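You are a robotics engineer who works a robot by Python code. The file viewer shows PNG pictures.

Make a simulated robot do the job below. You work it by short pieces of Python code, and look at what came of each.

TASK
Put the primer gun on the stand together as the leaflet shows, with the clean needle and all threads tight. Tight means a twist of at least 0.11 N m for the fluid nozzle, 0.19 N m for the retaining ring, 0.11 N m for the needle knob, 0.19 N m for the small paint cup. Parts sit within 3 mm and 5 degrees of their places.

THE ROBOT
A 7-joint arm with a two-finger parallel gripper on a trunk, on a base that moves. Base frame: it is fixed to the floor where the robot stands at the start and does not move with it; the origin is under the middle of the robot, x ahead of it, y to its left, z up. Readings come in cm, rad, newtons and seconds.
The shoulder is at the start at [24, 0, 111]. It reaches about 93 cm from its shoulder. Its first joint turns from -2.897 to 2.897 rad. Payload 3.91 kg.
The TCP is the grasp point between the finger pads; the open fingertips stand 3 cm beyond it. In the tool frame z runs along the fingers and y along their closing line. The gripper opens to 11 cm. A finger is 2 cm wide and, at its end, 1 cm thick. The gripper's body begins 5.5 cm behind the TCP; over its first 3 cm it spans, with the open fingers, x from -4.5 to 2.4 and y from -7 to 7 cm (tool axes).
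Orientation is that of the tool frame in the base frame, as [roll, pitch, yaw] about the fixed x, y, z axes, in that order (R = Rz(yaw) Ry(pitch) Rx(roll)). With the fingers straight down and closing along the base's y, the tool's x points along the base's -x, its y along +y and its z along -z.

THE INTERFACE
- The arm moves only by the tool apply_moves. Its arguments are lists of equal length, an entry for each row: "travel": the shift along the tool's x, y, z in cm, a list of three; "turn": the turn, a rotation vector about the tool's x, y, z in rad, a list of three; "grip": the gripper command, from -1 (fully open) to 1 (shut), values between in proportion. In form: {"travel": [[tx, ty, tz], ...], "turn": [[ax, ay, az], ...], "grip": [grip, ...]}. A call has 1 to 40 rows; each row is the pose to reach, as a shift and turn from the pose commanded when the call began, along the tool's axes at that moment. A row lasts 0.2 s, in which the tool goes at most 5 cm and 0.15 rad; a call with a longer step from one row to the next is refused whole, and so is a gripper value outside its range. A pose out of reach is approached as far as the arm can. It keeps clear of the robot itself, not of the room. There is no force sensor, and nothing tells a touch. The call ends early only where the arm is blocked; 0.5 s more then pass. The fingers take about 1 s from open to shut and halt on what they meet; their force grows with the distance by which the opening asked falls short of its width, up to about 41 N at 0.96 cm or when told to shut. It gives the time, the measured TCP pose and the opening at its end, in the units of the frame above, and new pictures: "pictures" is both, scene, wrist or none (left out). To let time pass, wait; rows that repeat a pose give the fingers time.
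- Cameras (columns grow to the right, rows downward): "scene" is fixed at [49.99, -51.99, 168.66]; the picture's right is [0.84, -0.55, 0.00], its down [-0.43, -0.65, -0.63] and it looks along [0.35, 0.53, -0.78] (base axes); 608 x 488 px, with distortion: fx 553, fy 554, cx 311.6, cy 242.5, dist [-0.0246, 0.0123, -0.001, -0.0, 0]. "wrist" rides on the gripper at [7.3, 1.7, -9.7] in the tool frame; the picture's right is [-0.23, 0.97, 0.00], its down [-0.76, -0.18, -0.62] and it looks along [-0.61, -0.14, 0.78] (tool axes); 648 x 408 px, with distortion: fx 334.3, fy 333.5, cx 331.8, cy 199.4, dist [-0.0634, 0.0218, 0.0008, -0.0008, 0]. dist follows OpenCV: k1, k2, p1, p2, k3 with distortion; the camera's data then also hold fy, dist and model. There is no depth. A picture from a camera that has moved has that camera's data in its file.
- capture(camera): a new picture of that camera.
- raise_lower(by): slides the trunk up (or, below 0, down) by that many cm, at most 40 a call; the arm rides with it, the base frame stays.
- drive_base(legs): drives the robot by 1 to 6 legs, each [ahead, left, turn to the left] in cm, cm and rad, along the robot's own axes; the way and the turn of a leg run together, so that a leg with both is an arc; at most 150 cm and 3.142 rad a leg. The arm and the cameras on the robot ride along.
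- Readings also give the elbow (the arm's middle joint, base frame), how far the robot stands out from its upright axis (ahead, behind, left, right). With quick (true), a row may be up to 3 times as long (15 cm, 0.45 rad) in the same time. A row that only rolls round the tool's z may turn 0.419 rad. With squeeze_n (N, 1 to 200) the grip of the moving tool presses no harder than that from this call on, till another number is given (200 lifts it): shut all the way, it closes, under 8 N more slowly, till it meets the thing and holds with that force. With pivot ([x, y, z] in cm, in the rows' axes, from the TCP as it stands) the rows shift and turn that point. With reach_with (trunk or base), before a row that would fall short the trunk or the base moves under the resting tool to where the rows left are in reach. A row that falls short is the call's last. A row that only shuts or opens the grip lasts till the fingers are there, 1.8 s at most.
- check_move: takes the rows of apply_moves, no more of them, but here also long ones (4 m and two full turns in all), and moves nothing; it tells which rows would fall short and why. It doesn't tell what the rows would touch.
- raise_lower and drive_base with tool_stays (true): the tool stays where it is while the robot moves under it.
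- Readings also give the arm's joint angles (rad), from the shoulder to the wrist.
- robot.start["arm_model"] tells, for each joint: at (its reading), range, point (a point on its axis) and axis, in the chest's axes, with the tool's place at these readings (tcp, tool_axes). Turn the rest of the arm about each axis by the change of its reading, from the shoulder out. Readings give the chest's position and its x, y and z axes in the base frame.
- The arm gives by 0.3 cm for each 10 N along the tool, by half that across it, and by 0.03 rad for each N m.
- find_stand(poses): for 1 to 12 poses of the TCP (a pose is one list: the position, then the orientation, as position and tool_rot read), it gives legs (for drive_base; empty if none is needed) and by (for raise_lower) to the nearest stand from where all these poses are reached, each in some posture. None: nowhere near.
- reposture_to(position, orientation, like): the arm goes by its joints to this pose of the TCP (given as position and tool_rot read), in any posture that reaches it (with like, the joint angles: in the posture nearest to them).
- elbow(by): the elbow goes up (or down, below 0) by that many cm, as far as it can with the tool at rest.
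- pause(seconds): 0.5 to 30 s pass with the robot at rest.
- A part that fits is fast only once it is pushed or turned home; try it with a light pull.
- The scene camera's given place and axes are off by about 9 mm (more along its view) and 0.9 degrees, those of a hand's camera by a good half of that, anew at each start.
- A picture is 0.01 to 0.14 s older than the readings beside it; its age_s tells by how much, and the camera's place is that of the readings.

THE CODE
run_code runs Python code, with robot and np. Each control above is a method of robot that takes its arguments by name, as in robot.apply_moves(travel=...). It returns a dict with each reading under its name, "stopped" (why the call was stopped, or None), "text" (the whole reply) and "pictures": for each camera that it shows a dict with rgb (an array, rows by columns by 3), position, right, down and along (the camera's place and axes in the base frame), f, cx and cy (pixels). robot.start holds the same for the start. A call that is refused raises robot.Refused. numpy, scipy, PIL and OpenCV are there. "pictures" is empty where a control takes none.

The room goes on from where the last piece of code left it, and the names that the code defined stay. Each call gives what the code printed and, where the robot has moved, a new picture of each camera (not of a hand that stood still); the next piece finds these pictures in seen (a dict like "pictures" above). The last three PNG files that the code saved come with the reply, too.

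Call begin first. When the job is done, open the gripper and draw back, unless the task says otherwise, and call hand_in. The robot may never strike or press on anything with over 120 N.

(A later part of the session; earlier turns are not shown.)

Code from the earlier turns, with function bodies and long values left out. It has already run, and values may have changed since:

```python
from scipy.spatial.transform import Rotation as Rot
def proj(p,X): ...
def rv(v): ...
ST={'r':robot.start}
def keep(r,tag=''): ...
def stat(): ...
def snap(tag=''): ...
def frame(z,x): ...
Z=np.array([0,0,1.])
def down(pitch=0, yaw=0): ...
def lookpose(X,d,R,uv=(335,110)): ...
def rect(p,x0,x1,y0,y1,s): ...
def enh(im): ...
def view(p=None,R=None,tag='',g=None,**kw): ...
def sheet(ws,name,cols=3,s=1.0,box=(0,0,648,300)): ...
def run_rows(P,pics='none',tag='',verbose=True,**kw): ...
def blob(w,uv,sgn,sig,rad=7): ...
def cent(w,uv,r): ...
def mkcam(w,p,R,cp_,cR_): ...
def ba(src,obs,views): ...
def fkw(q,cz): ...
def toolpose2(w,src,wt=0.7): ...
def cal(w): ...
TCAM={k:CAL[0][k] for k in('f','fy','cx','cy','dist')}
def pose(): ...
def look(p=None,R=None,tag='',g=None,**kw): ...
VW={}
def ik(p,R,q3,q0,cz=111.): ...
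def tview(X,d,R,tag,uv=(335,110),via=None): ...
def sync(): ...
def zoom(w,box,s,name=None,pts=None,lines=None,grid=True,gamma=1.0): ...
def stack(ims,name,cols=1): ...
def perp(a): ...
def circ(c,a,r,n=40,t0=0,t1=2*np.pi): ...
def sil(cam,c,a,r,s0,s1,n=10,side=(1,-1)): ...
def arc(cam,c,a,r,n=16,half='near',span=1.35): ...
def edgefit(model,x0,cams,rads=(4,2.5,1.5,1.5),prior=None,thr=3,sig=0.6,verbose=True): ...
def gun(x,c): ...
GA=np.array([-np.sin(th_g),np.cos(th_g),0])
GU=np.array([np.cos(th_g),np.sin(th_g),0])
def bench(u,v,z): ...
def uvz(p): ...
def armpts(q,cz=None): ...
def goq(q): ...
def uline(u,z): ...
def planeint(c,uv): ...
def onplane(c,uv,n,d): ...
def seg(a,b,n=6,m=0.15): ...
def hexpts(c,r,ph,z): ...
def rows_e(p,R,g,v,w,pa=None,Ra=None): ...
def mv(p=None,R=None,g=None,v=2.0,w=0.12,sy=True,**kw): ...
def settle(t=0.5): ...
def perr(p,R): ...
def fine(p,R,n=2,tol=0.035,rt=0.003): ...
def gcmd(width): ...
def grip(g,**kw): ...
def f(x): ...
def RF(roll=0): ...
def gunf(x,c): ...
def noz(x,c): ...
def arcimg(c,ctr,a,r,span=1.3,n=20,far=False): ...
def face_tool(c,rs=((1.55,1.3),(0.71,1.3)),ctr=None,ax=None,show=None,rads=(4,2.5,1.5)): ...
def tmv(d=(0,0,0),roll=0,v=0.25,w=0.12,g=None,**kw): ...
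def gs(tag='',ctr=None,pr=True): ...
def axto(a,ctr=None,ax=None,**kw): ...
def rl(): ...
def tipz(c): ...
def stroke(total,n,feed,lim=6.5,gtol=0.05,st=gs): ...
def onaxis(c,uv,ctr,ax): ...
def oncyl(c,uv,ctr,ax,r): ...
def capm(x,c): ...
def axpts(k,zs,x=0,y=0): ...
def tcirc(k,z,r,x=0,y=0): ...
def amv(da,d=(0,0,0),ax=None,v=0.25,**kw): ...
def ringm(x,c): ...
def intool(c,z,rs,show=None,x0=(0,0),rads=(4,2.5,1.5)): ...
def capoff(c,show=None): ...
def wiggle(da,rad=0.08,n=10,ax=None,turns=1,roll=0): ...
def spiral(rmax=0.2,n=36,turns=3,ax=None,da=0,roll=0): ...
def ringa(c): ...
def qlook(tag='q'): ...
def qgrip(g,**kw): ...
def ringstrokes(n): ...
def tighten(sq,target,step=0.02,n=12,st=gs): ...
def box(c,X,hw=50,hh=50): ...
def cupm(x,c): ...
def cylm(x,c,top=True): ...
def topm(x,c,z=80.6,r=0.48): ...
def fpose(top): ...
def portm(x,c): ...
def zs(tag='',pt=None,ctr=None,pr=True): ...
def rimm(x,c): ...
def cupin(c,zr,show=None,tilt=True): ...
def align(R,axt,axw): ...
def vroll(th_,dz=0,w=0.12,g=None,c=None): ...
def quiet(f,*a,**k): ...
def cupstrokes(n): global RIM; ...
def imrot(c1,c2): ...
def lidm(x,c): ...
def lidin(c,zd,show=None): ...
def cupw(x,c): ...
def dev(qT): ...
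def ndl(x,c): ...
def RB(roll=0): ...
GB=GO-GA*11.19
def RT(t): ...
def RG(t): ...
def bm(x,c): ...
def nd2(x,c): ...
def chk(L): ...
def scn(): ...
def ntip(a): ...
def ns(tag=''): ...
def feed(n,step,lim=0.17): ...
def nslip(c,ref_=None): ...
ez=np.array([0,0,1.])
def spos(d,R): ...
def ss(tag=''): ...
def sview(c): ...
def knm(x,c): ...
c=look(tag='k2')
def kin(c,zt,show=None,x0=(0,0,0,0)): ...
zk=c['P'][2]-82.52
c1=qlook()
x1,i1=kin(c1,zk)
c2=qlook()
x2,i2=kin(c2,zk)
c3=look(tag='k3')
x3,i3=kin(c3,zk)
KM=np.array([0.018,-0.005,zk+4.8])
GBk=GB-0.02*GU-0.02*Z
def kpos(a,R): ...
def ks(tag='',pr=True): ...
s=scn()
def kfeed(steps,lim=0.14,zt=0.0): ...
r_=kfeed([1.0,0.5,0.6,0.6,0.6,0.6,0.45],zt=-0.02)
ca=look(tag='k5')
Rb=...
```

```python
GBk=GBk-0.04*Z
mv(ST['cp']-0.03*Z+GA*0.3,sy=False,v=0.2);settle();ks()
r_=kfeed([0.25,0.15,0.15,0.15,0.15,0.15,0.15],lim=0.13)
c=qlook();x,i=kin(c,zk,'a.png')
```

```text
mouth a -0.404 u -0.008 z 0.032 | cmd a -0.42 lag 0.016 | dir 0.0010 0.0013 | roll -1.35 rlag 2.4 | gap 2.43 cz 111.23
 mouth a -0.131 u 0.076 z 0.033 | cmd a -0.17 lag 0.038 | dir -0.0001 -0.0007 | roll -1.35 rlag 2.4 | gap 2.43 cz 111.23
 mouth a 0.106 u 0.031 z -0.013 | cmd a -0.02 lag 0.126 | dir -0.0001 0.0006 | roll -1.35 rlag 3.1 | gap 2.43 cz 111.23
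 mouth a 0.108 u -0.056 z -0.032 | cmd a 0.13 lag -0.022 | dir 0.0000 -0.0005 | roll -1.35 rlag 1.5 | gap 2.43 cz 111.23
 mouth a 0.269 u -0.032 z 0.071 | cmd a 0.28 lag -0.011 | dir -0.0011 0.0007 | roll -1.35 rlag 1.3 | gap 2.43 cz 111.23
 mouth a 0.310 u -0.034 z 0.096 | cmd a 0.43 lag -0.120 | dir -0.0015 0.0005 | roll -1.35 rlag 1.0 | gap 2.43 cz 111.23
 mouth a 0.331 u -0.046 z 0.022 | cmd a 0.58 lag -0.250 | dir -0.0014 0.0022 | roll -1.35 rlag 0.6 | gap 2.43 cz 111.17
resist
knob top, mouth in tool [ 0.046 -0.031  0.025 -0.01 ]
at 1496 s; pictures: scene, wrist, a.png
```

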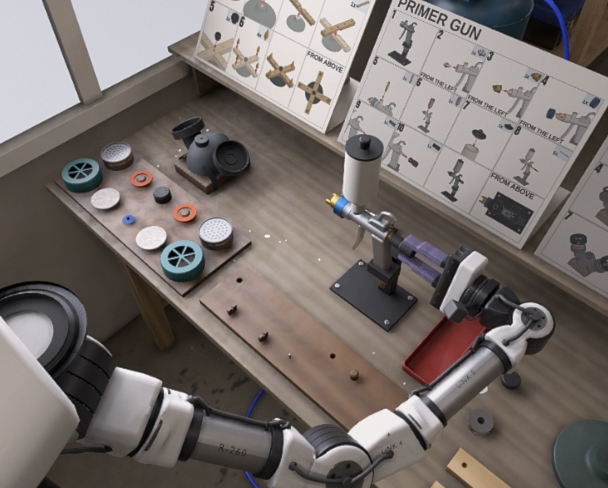

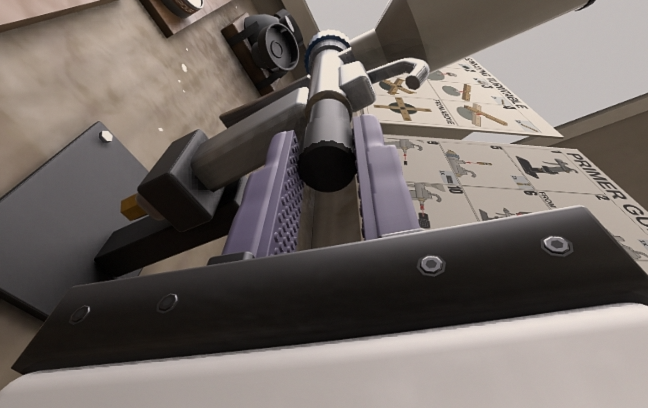

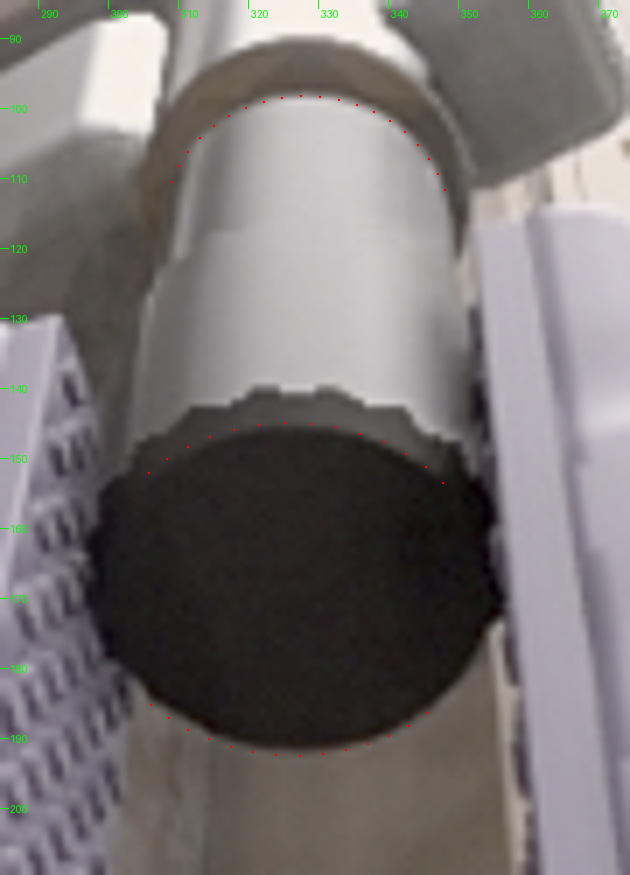

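```python
r_=stroke(2.05,6,0.03,lim=8,gtol=0.06,st=ks)
amv(-0.25,v=0.12);settle();ks('eased')
amv(-0.17,v=0.12);settle();ks('pull')
c=qlook();x,i=kin(c,zk,'b.png')
```

```text
RESIST at 2/6 [-4.7 -9.2] mouth a 0.340 u -0.007 z 0.074 | cmd a 0.59 lag -0.250 | dir 0.0013 0.0034 | roll -0.68 rlag -9.2 | gap 2.43 cz 111.21
eased mouth a 0.229 u 0.011 z 0.066 | cmd a 0.34 lag -0.111 | dir 0.0022 0.0024 | roll -0.68 rlag -8.1 | gap 2.43 cz 111.21
pull mouth a 0.229 u 0.012 z 0.073 | cmd a 0.17 lag 0.059 | dir 0.0024 0.0025 | roll -0.67 rlag -3.1 | gap 2.43 cz 111.22
knob top, mouth in tool [ 0.016  0.012  0.02  -0.016]
at 1503 s; pictures: scene, wrist, b.png
```

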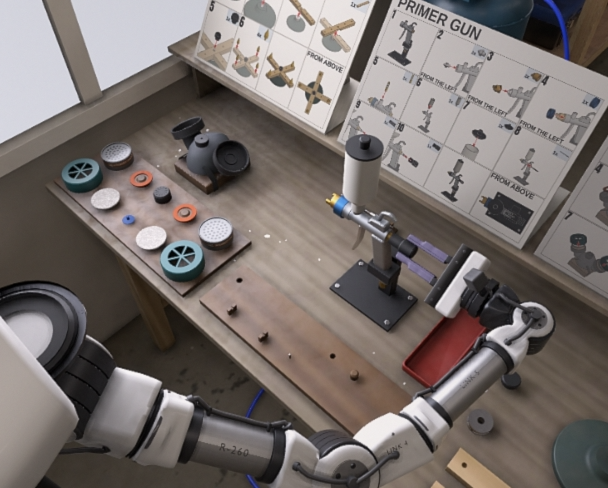

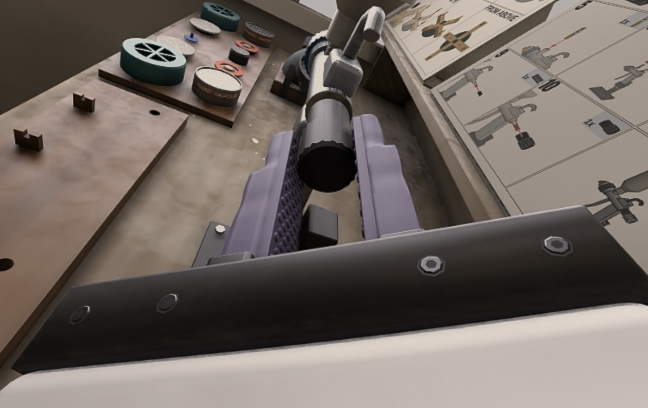

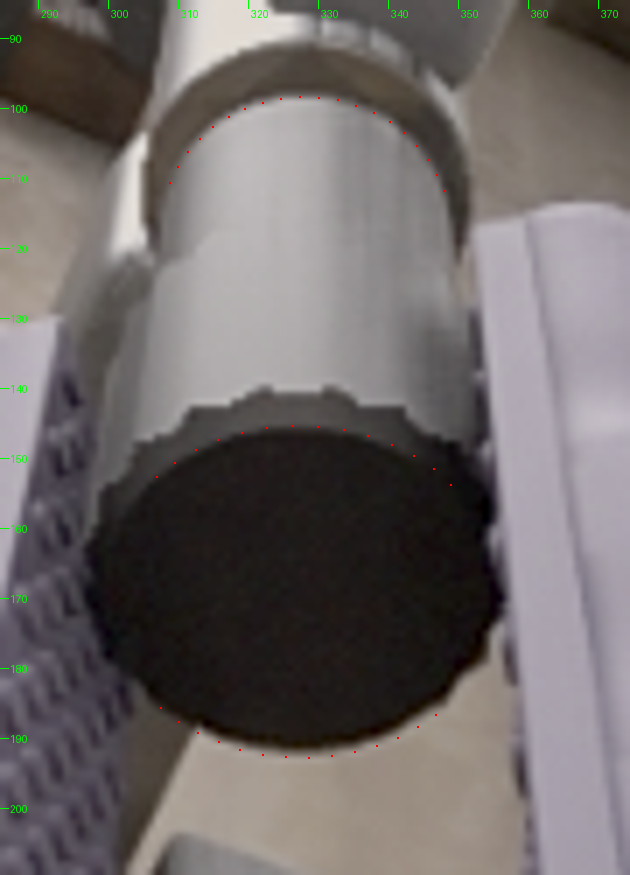

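```python
def kgap(c,show=False):
    T_=dict(TCAM);T_['rgb']=c['rgb'];t=c['R'].T@(GBk+GA*1.0-c['P'])
    m1=lambda x,c:[arc(c,np.array([0,x[0],x[1]]),ez,1.046,16,'near',0.9)]
    m2=lambda x,c:[arc(c,np.array([0,x[0],x[1]]),ez,1.2,24,'near',1.3)]
    a=edgefit(m1,[0,c.get('km',KM[2])],[T_],rads=(2.5,1.5,1.2),thr=2,verbose=False);b=edgefit(m2,[0,t[2]],[T_],rads=(2,1.5,1.2),thr=2,verbose=False)
    print('  mouth y %.3f z %.3f | body y %.3f z %.3f | gap %.3f'%(*a,*b,b[1]-a[1]))
    return zoom(T_,(295,80,360,150),8,lines=m1(a,T_)+m2(b,T_),gamma=0.7)
ims=[kgap(c)]
amv(-0.2,v=0.12);c=qlook();ks('pull2');ims.append(kgap(c))
stack(ims,'a.png',2)
```

```text
mouth y -0.024 z 5.522 | body y -0.033 z 6.237 | gap 0.715
pull2 mouth a 0.268 u 0.007 z 0.047 | cmd a -0.03 lag 0.297 | dir -0.0023 0.0009 | roll -0.67 rlag -3.1 | gap 2.43 cz 111.22
  mouth y -0.018 z 5.529 | body y -0.012 z 6.264 | gap 0.735
at 1504 s; pictures: scene, wrist, a.png
```

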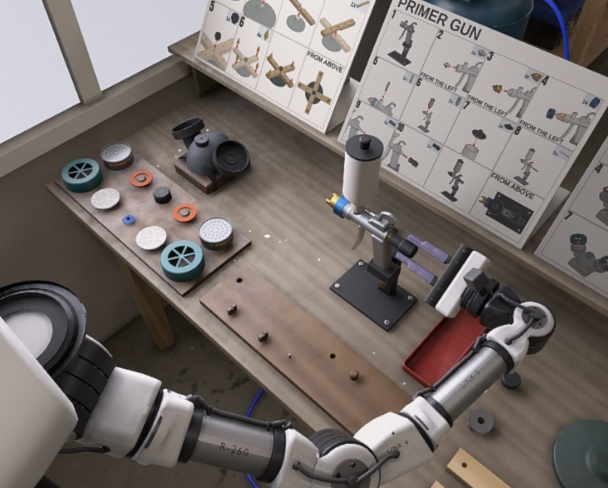

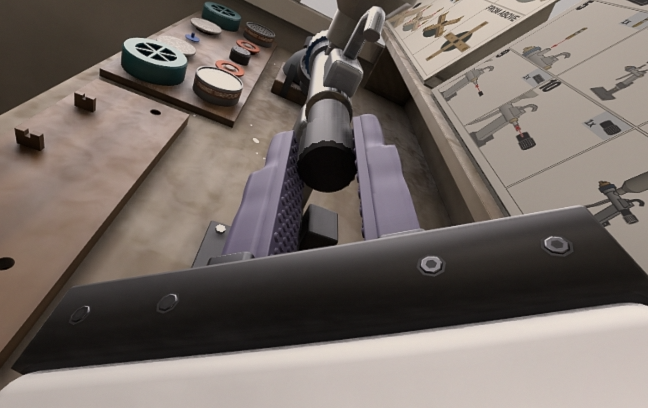

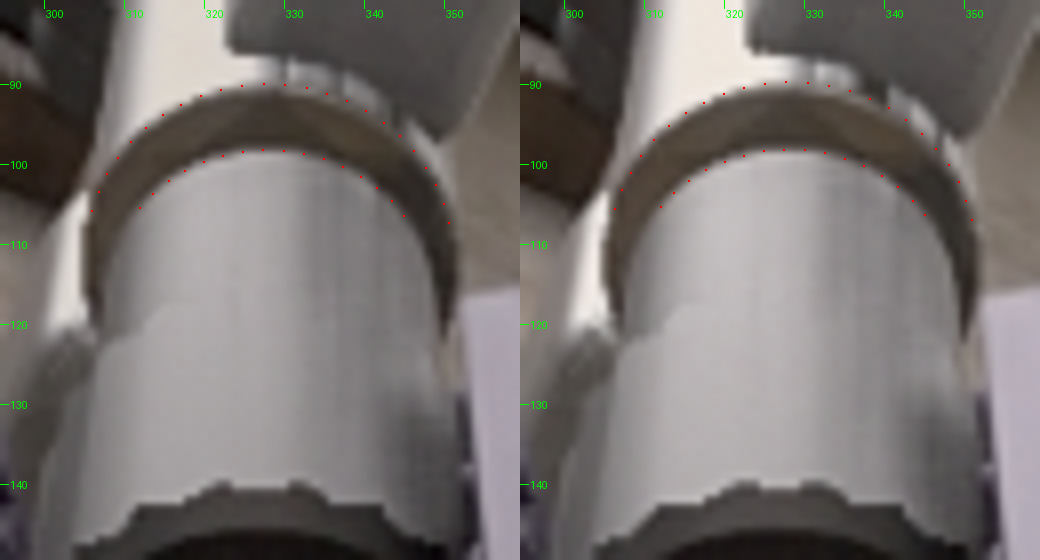

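```python
mv(ST['cp']+GA*0.3-Z*0.02,sy=False,v=0.12);c=qlook();ks('neutral');kgap(c)
for k in range(5):
    tmv([0,0,0.003],roll=0.15);c=qlook();ks();
    if rl()<-10: break
i=kgap(c);x,i2=kin(c,zk);stack([i,i2],'b.png',2)
```

```text
neutral mouth a 0.248 u 0.003 z 0.001 | cmd a 0.27 lag -0.022 | dir 0.0002 0.0007 | roll -0.67 rlag -3.0 | gap 2.43 cz 111.22
  mouth y -0.016 z 5.529 | body y -0.013 z 6.271 | gap 0.742
 mouth a 0.263 u 0.042 z 0.041 | cmd a 0.27 lag -0.010 | dir -0.0004 0.0020 | roll -0.52 rlag -3.0 | gap 2.43 cz 111.22
 mouth a 0.312 u 0.033 z 0.028 | cmd a 0.28 lag 0.035 | dir -0.0015 0.0031 | roll -0.37 rlag -0.7 | gap 2.43 cz 111.22
 mouth a 0.302 u 0.036 z 0.192 | cmd a 0.28 lag 0.023 | dir -0.0012 0.0028 | roll -0.22 rlag -5.5 | gap 2.43 cz 111.33
 mouth a 0.278 u 0.053 z 0.135 | cmd a 0.28 lag -0.005 | dir 0.0023 0.0050 | roll -0.07 rlag -3.0 | gap 2.43 cz 111.33
 mouth a 0.264 u 0.040 z 0.164 | cmd a 0.29 lag -0.021 | dir 0.0007 0.0052 | roll 0.08 rlag -4.0 | gap 2.43 cz 111.33
  mouth y -0.027 z 5.509 | body y -0.023 z 6.225 | gap 0.716
knob top, mouth in tool [ 0.034  0.009  0.017 -0.021]
at 1512 s; pictures: scene, wrist, b.png
```

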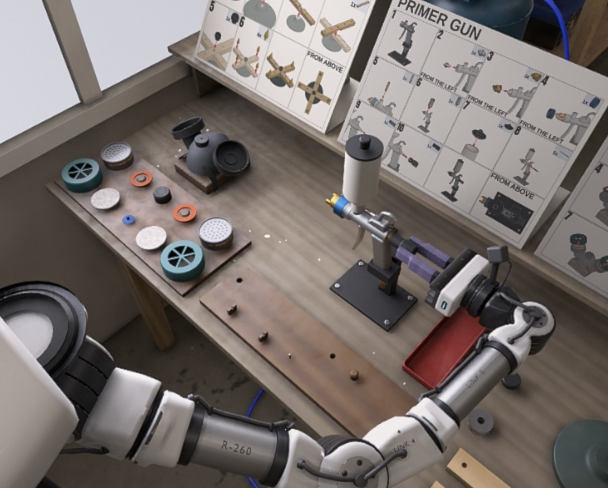

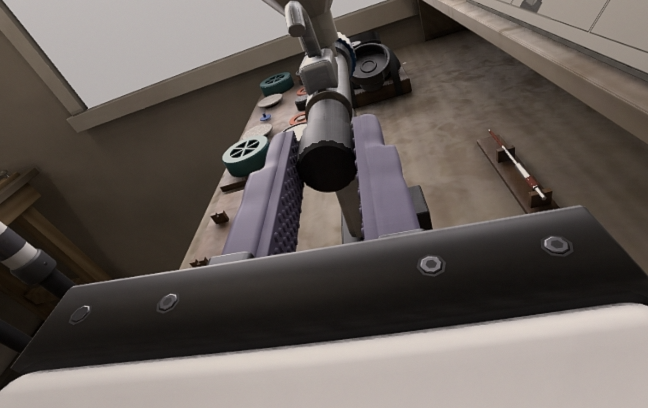

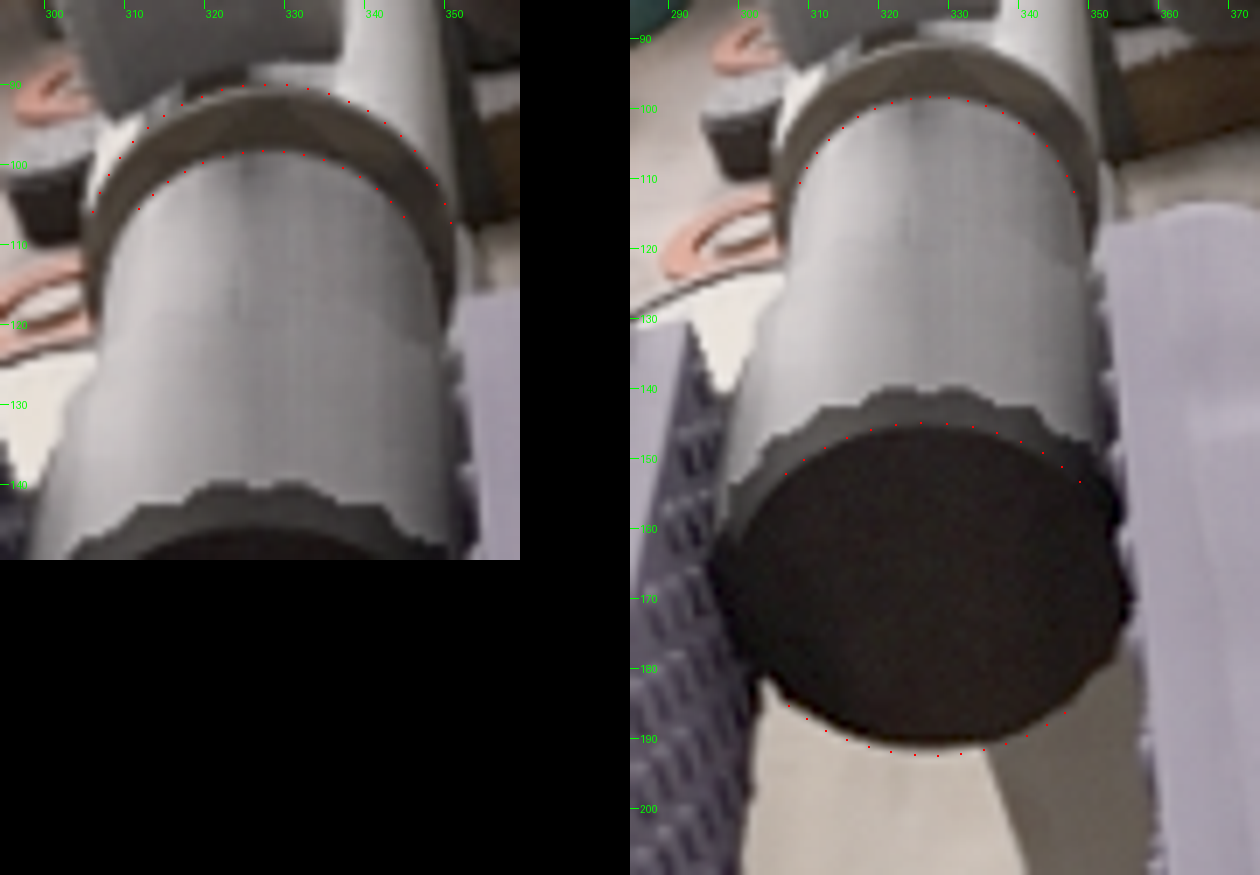

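```python
from scipy.ndimage import map_coordinates
def kphase(c,ztop):
    T_=dict(TCAM);t=np.linspace(-0.8,0.8,81)+0.26
    g=c['rgb'].astype(float).mean(2);v=0
    for r_,dz in ((1.19,0.13),(1.21,0.15),(1.17,0.11)):
        X=np.c_[r_*np.cos(t)+0.02,r_*np.sin(t),np.full(len(t),ztop+dz)];u=proj(T_,X);v=v+map_coordinates(g,[u[:,1],u[:,0]],order=1)
    v=v-np.polyval(np.polyfit(t,v,4),t);w=np.hanning(len(t));best=max(range(14,30),key=lambda n:abs((v*w*np.exp(-1j*n*t)).sum()))
    return best,(v*w*np.exp(-1j*18*t)).sum()
print(kphase(c,zk),kphase(VW['k3'],zk),kphase(VW['k6'],zk))
KA=[0.28]
def kstroke(sq=9,lim=9.5,r0=-1.35,tot=2.05,n=5,pitch=0.15):
    qgrip(gcmd(3.3));Rb=RB(r0)
    mv(kpos(KA[0],Rb),Rb,v=0.3,w=0.2 if False else 0.14);settle()
    e,w=perr(kpos(KA[0],Rb),Rb)
    if np.linalg.norm(e)>0.08: mv(ST['cp']-0.7*e,sy=False,v=0.3)
    qgrip(1,squeeze_n=sq);c0=qlook();g0=ST['r']['finger_gap'];L=[round(rl(),1)];stop=False
    for k in range(n):
        tmv([0,0,pitch*tot/n/6.283],roll=tot/n,w=0.12);settle();L.append(round(rl(),1))
        if L[-1]<-lim or abs(ST['r']['finger_gap']-g0)>0.06: stop=True;break
    c=qlook();KA[0]+=pitch*tot*(k+1)/n/6.283
    ks(str(np.array(L)));c['km']=KM[2];im=kgap(c)
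    return stop,c0,c
tmv([0,0,0.012],roll=0.6);settle();ks()
for j in range(3):
    st_,c0,c=kstroke()
    if st_: print('stop');break
stack([zoom(k,(290,80,365,200),7,gamma=0.7) for k in (c0,c)],'a.png',2)
```

```text
(20, np.complex128(-191.30154854757714+265.74688664419244j)) (21, np.complex128(94.23071664395188-99.98835742494504j)) (21, np.complex128(-425.5470315217762+211.62308898102222j))
 mouth a 0.246 u 0.039 z -0.014 | cmd a 0.30 lag -0.052 | dir 0.0023 0.0024 | roll 0.68 rlag 0.0 | gap 2.43 cz 111.21
[ 0.7  0.1  2.8 -4.2 -4.  -1.3] mouth a 0.309 u 0.000 z -0.011 | cmd a 0.33 lag -0.020 | dir -0.0013 -0.0003 | roll 0.70 rlag 0.3 | gap 2.38 cz 111.34
  mouth y -0.020 z 5.572 | body y 0.001 z 6.239 | gap 0.667
[-1.1 -4.4  1.6 -5.1 -1.1  1. ] mouth a 0.376 u 0.045 z 0.053 | cmd a 0.32 lag 0.060 | dir -0.0000 -0.0045 | roll 0.70 rlag 1.0 | gap 2.34 cz 111.04
  mouth y -0.033 z 5.557 | body y 0.006 z 6.157 | gap 0.601
stop
at 1552 s; pictures: scene, wrist, a.png
```

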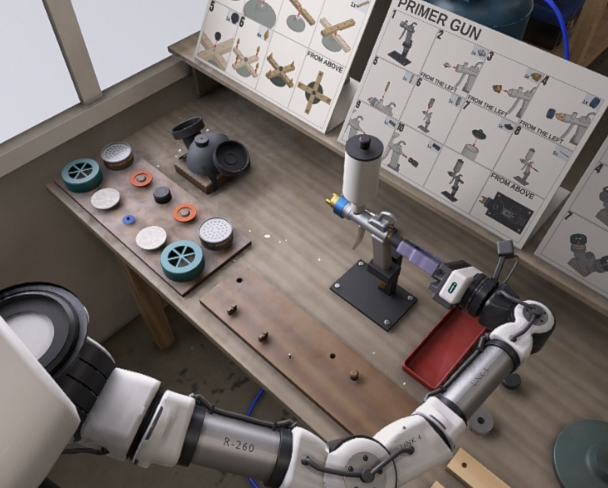

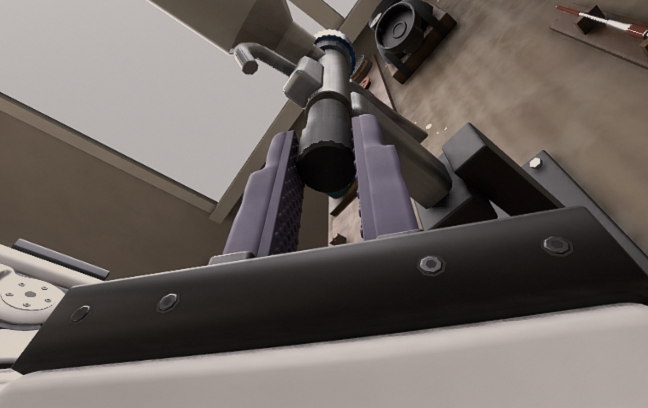

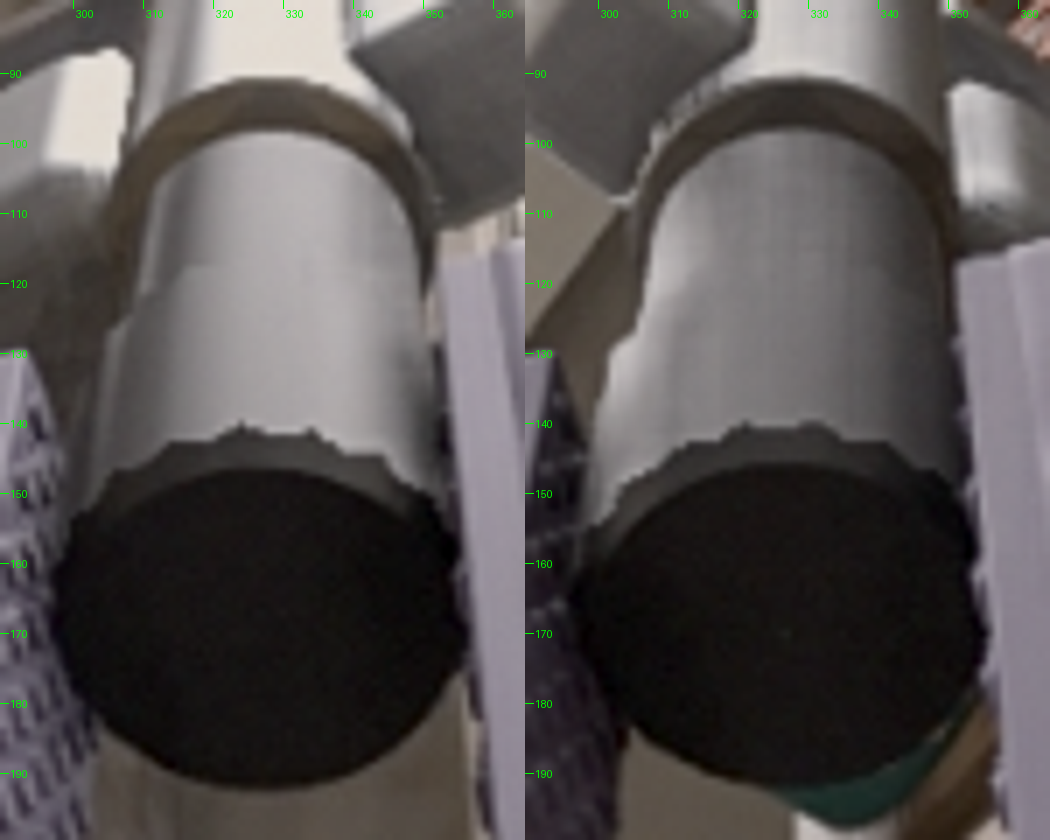

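```python
def kstroke(sq=11,lim=9.5,r0=-1.35,tot=2.05,n=5,pitch=0.16):
    qgrip(gcmd(3.3));Rb=RB(r0)
    mv(kpos(KA[0],Rb),Rb,v=0.3,w=0.14);settle()
    e,w=perr(kpos(KA[0],Rb),Rb)
    if np.linalg.norm(e)>0.08: mv(ST['cp']-0.7*e,sy=False,v=0.3)
    qgrip(1,squeeze_n=sq);c0=qlook();g0=ST['r']['finger_gap'];L=[round(rl(),1)];G=[g0];stop=False
    for k in range(n):
        tmv([0,0,pitch*tot/n/6.283],roll=tot/n,w=0.12);settle();L.append(round(rl(),1));G.append(ST['r']['finger_gap'])
        if L[-1]<-lim or abs(G[-1]-g0)>0.11: stop=True;break
    c=qlook();KA[0]+=pitch*tot*(k+1)/n/6.283
    ks(str(np.array(L))+str(np.array(G)));c['km']=KM[2];im=kgap(c)
    return stop,c0,c
KA[0]=0.40
for j in range(4):
    st_,c0,c=kstroke()
    if st_: print('stop');break
stack([zoom(k,(290,80,365,200),7,gamma=0.7) for k in (c0,c)],'b.png',2)
```

```text
[-2.8 -5.7 -4.2 -4.9 -2.3 -5.5][2.45 2.45 2.44 2.44 2.44 2.42] mouth a 0.446 u 0.050 z 0.106 | cmd a 0.43 lag 0.019 | dir 0.0042 0.0047 | roll 0.70 rlag -4.7 | gap 2.42 cz 111.32
  mouth y -0.007 z 5.298 | body y 0.042 z 5.803 | gap 0.504
[ 0.6  6.8 -1.  -0.6  1.2  3.6][2.46 2.46 2.46 2.46 2.46 2.46] mouth a 0.458 u 0.022 z -0.018 | cmd a 0.54 lag -0.079 | dir 0.0036 0.0012 | roll 0.70 rlag 3.6 | gap 2.46 cz 111.15
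  mouth y -0.037 z 5.525 | body y -0.011 z 6.073 | gap 0.548
[ 1.2  0.9  0.3 -5.4 -4.  -0.9][2.41 2.41 2.36 2.36 2.36 2.36] mouth a 0.632 u 0.147 z 0.163 | cmd a 0.56 lag 0.075 | dir 0.0054 -0.0024 | roll 0.70 rlag -0.9 | gap 2.36 cz 111.35
  mouth y 0.043 z 5.893 | body y 0.036 z 5.914 | gap 0.021
[-0.1 -3.9  1.7 -6.5  2.  -3.2][2.43 2.43 2.43 2.42 2.41 2.4 ] mouth a 0.672 u 0.039 z -0.070 | cmd a 0.61 lag 0.063 | dir 0.0006 0.0015 | roll 0.70 rlag -3.9 | gap 2.40 cz 110.98
  mouth y -0.030 z 5.406 | body y 0.019 z 5.829 | gap 0.423
at 1626 s; pictures: scene, wrist, b.png
```

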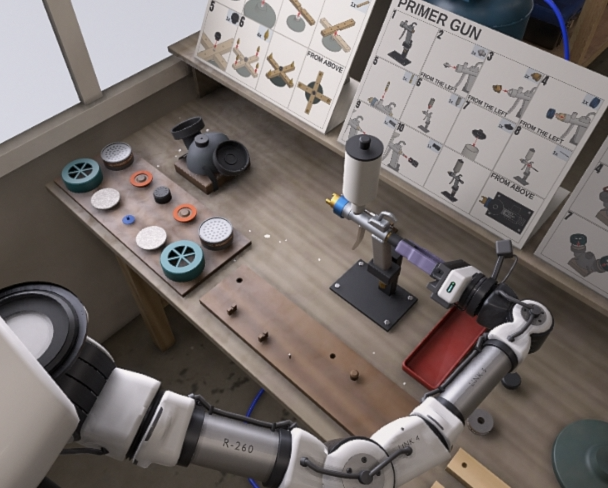

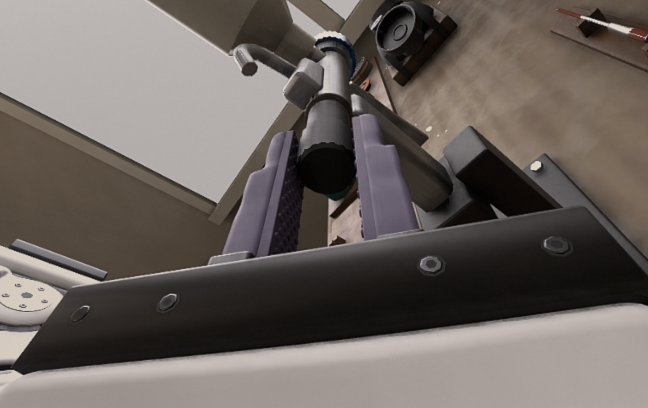

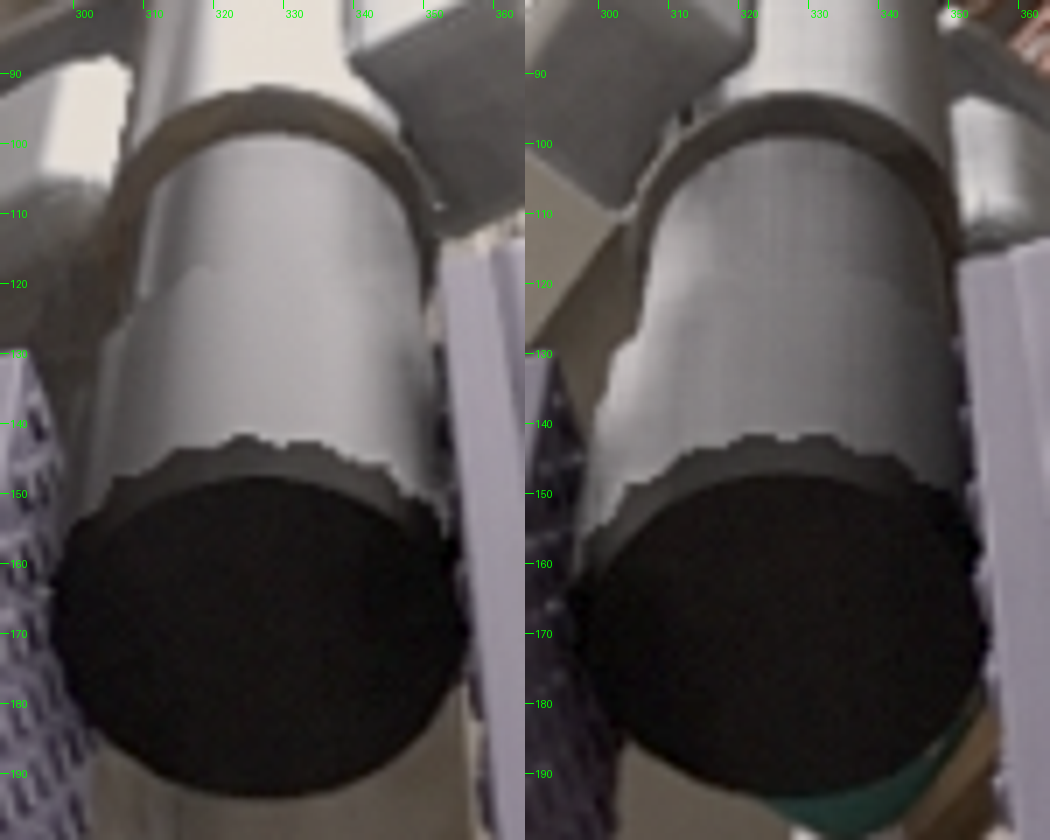

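```python
KA[0]=0.56
IM=[]
for j in range(4):
    st_,c0,c=kstroke(pitch=0.15);IM+=[zoom(k,(295,85,360,160),6,gamma=0.7) for k in (c0,c)]
    if st_: print('stop');break
stack(IM,'a.png',4)
```

```text
[ 2.2  5.1 -1.8  1.4  4.3 -2.8][2.45 2.43 2.44 2.44 2.44 2.44] mouth a 0.630 u 0.002 z 0.030 | cmd a 0.61 lag 0.021 | dir -0.0035 -0.0036 | roll 0.70 rlag -2.6 | gap 2.44 cz 111.11
  mouth y -0.025 z 5.492 | body y 0.020 z 5.902 | gap 0.410
[-2.5  0.6  1.2  0.2 -1.8  0.4][2.45 2.45 2.45 2.45 2.45 2.45] mouth a 0.764 u 0.090 z 0.096 | cmd a 0.66 lag 0.101 | dir 0.0073 0.0065 | roll 0.70 rlag 0.4 | gap 2.45 cz 111.25
  mouth y -0.159 z 5.548 | body y 0.019 z 5.451 | gap -0.097
[-3.   0.4 -0.3 -3.1  1.2 -1.2][2.38 2.37 2.36 2.35 2.35 2.35] mouth a 0.779 u 0.074 z 0.148 | cmd a 0.67 lag 0.108 | dir -0.0026 -0.0024 | roll 0.70 rlag -1.2 | gap 2.35 cz 111.20
  mouth y -0.162 z 5.640 | body y 0.057 z 5.478 | gap -0.162
[ 1.6  1.4 -4.  -4.2  1.5 -1.2][2.43 2.42 2.42 2.42 2.38 2.37] mouth a 0.678 u 0.014 z 0.125 | cmd a 0.86 lag -0.181 | dir 0.0050 0.0058 | roll 0.70 rlag -0.5 | gap 2.37 cz 111.14
  mouth y -0.024 z 5.451 | body y 0.021 z 5.755 | gap 0.304
at 1701 s; pictures: scene, wrist, a.png
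```

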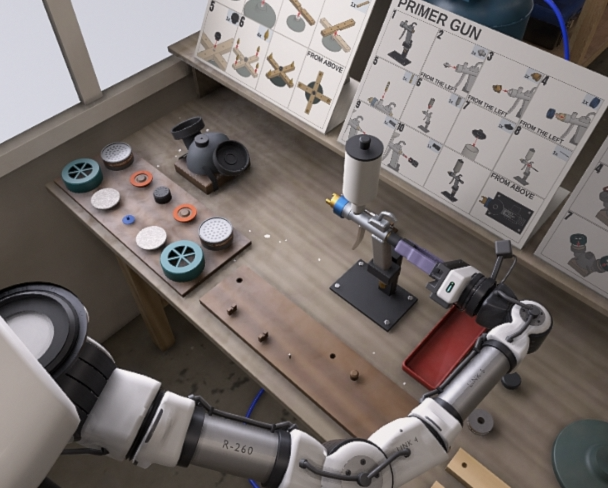

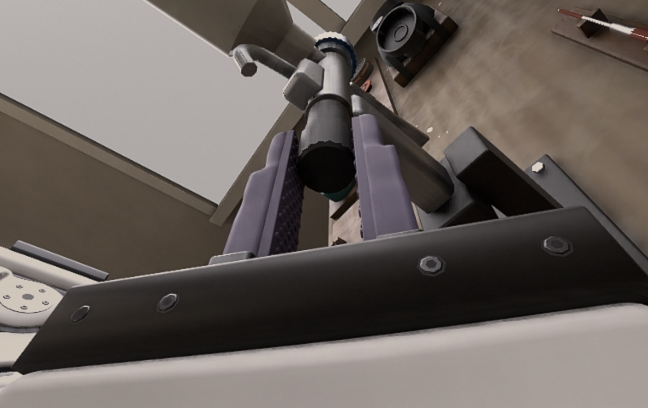

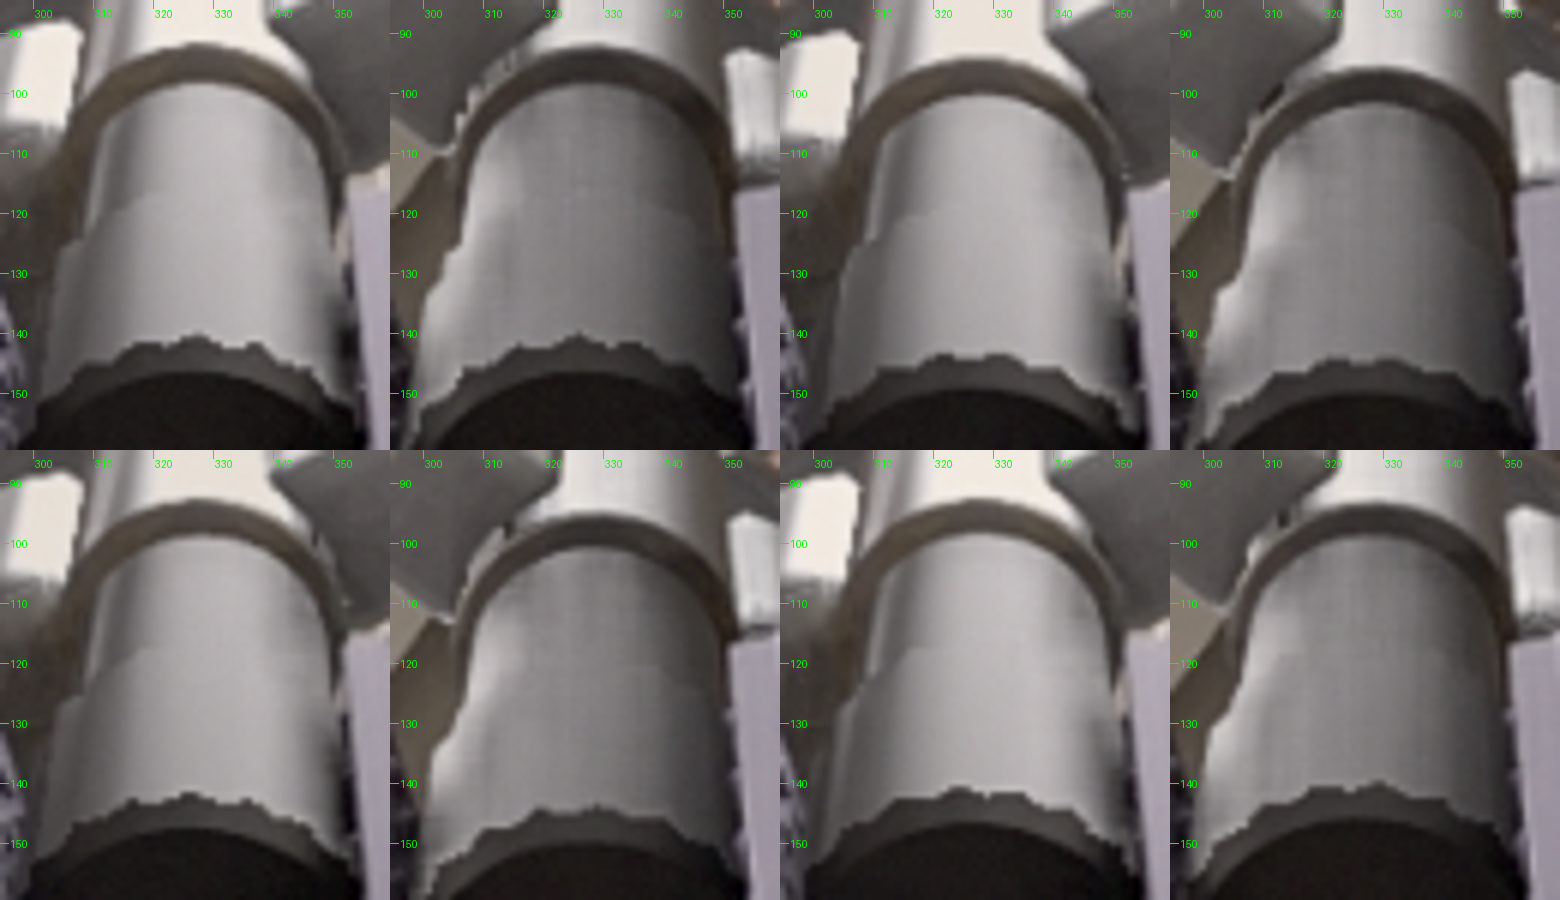

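```python
def band(c):
    from scipy.ndimage import gaussian_filter1d as g1
    g=c['rgb'][82:110,325:332].astype(float).mean((1,2));t=np.arange(0,27,0.05);p=map_coordinates(g,[t],order=3);d=np.gradient(g1(p,8))
    i=d[:360].argmin();j=i+20+d[i+20:i+240].argmax();return 82+t[i],82+t[j],t[j]-t[i]
def kgap(c,show=False): print('   band',np.round(band(c),2))
print(band(c0),band(c))
IM=[]
for j in range(4):
    st_,c0,c=kstroke(pitch=0.14);IM+=[zoom(k,(295,85,360,160),6,gamma=0.7) for k in (c0,c)];print('   start band',np.round(band(c0),2))
    if st_: print('stop');break
stack(IM,'b.png',4)
```

```text
(np.float64(92.55), np.float64(98.6), np.float64(6.050000000000001)) (np.float64(93.25), np.float64(99.0), np.float64(5.75))
[ 4.8  3.3  3.5 -0.5  2.4  1.6][2.41 2.41 2.41 2.41 2.4  2.4 ] mouth a 0.790 u -0.012 z 0.009 | cmd a 0.82 lag -0.025 | dir -0.0052 -0.0051 | roll 0.70 rlag 1.6 | gap 2.40 cz 111.33
   band [92.7 98.5  5.8]
   start band [92.7 98.5  5.8]
[ 0.2  0.8 -0.1 -3.6 -7.1  0.2][2.47 2.47 2.37 2.44 2.39 2.41] mouth a 0.843 u 0.017 z 0.014 | cmd a 0.85 lag -0.005 | dir 0.0016 0.0037 | roll 0.70 rlag 0.2 | gap 2.41 cz 111.15
   band [93.85 99.4   5.55]
   start band [ 94.65 100.     5.35]
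[ 1.8 -1.6  0.4  1.5 -1.8 -0.6][2.46 2.4  2.41 2.44 2.41 2.44] mouth a 0.977 u 0.078 z 0.126 | cmd a 0.89 lag 0.085 | dir 0.0015 -0.0008 | roll 0.70 rlag -0.6 | gap 2.44 cz 111.24
   band [ 96.6 102.4   5.8]
   start band [94.1  99.45  5.35]
[-1.  -1.6 -2.6 -4.2  1.6  5.6][2.44 2.43 2.41 2.41 2.4  2.39] mouth a 0.964 u -0.015 z -0.126 | cmd a 0.94 lag 0.026 | dir -0.0021 0.0023 | roll 0.71 rlag 5.6 | gap 2.39 cz 111.02
   band [93.4  98.85  5.45]
   start band [93.4 99.   5.6]
at 1776 s; pictures: scene, wrist, b.png
```

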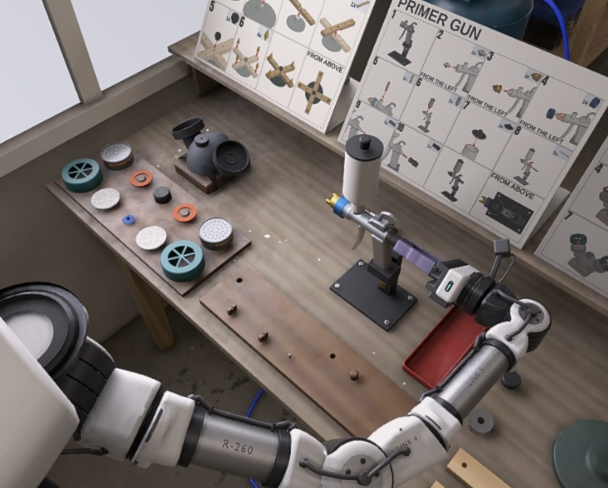

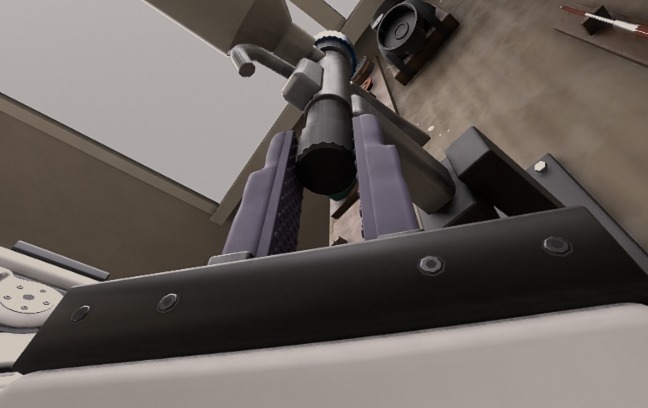

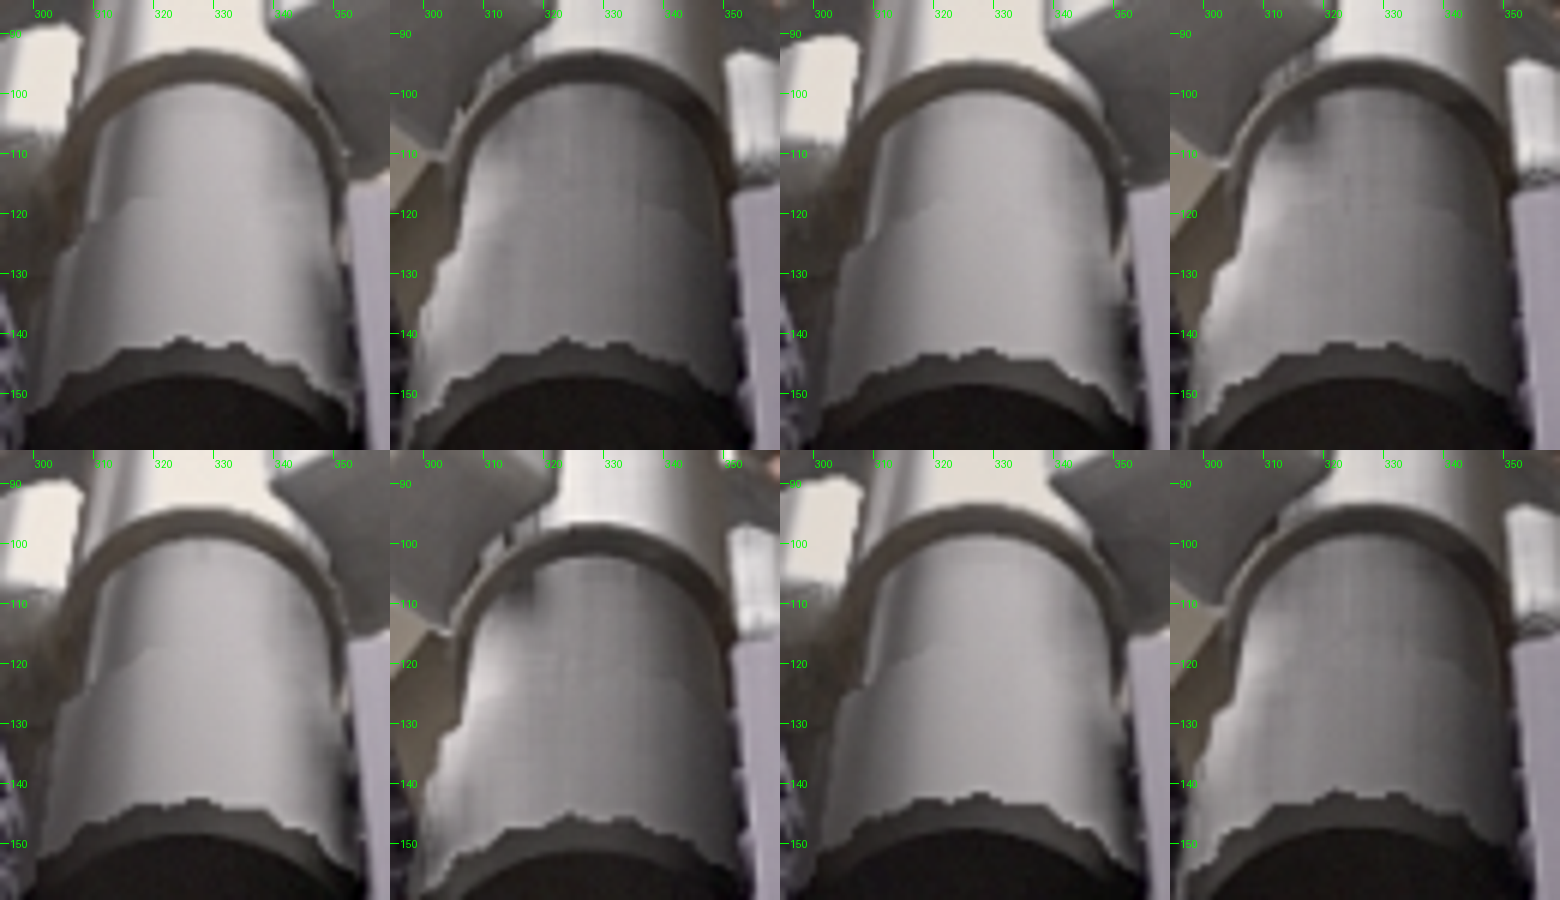

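```python
qgrip(gcmd(3.6));mv(kpos(0.8,RB(0)),RB(0),v=0.3,w=0.14);amv(-3.5,v=0.4)
Rg=RG(0.53);mv(GBk-GA*6.5-Rg@np.array([0,0,2.25])+Z*2.5,Rg,v=0.8)
Rs=rv(-GA*0.55)@Rg
mv(GBk-GA*1.0-Rs@np.array([0,0,2.25])+(rv(-GA*0.55)@Z)*6.5-GA*1.5,Rs,v=0.8);c=look(tag='k10')
zoom(c,box(c,GBk-GA*1.0,45,65),8,'a.png',pts=[GBk+GA*1.0,GBk+GA*0.75,GBk-GA*3.8,GBk-GA*4.05],gamma=0.6)
```

```text
k10 t 1787.0 P [ 91.751 -13.556 103.227] P-cmd [ 0.023 -0.099  0.05 ] rot [4.068 1.421 0.806] gap 3.63 q [ 1.445  1.487 -1.311  1.93  -1.283  1.152 -1.274] cz 110.72
at 1787 s; pictures: scene, wrist, a.png
```

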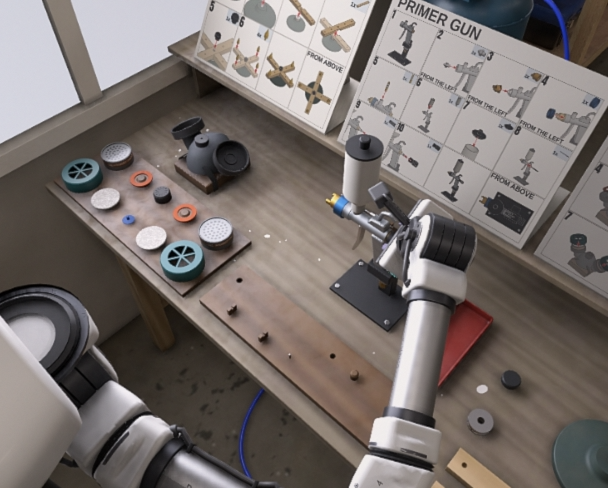

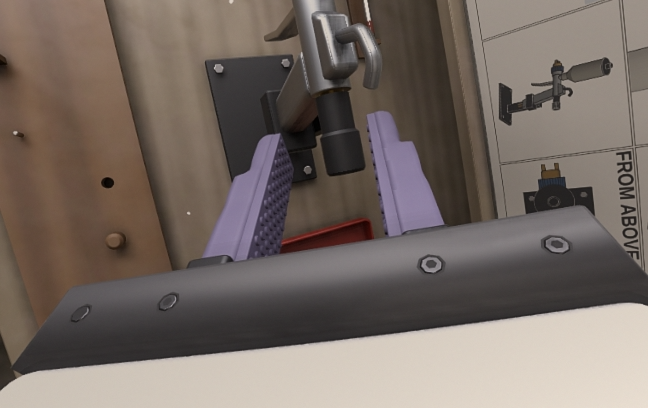

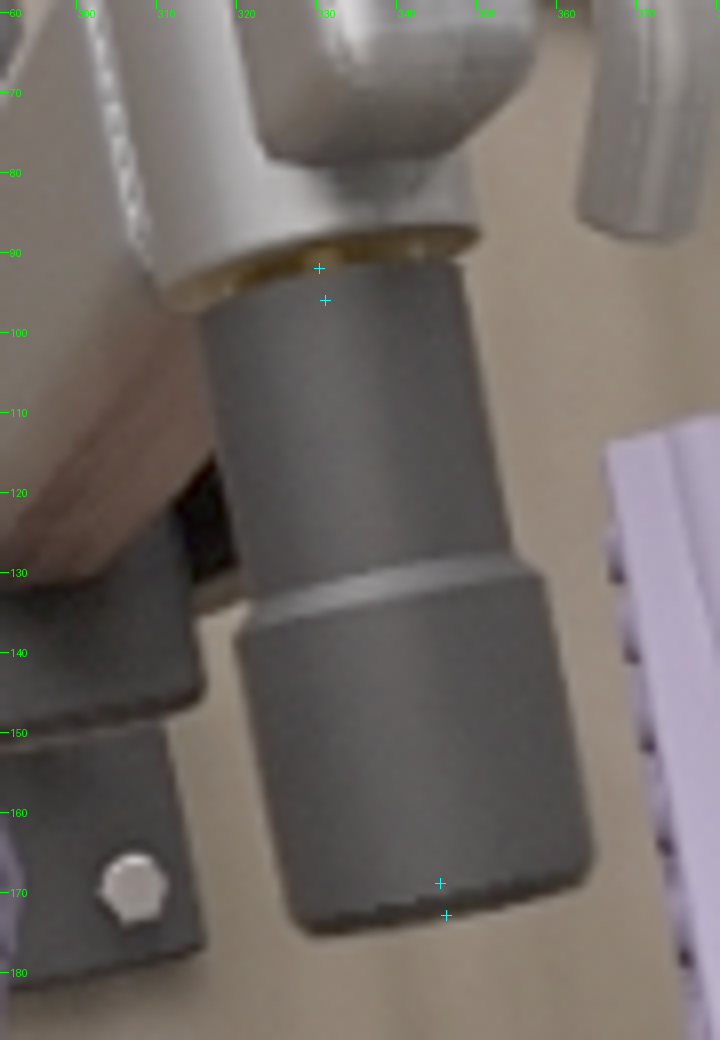

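```python
zoom(c,(490,45,630,220),6,'b.png',gamma=0.7)
mv(GBk-GA*6.5-Rg@np.array([0,0,2.25])+Z*2.5,Rg,v=0.8)
Rb=RB(-0.5)
mv(kpos(-3.2,Rb),Rb,v=0.8);fine(kpos(-3.2,Rb),Rb)
mv(ST['cp']+GA*3.95,sy=False,v=0.35);fine(kpos(0.8,Rb),Rb,n=3)
cc=look(tag='k11'); x,i=kin(cc,zk,'a.png'); ks()
```

```text
fine [ 0.068 -0.035 -0.039] [ 1.5   -0.606  0.217] q [ 1.035  1.107 -1.11   0.937 -0.625  1.801 -2.014] cz 110.72
fine [-0.026 -0.     0.053] [ 2.448 -1.242  0.297] q [ 1.065  1.068 -1.152  1.094 -0.623  1.686 -1.976] cz 110.74
k11 t 1801.8 P [ 96.268 -13.352  95.987] P-cmd [-0.013  0.01   0.121] rot [-2.012  1.305 -3.834] gap 3.63 q [ 1.065  1.068 -1.152  1.094 -0.623  1.686 -1.976] cz 110.74
knob top, mouth in tool [-0.035 -0.03  -0.01  -0.025]
 mouth a 0.806 u -0.026 z 0.064 | cmd a 0.78 lag 0.025 | dir -0.0003 0.0021 | roll -0.50 rlag -3.9 | gap 3.63 cz 110.74
at 1802 s; pictures: scene, wrist, b.png, a.png
```

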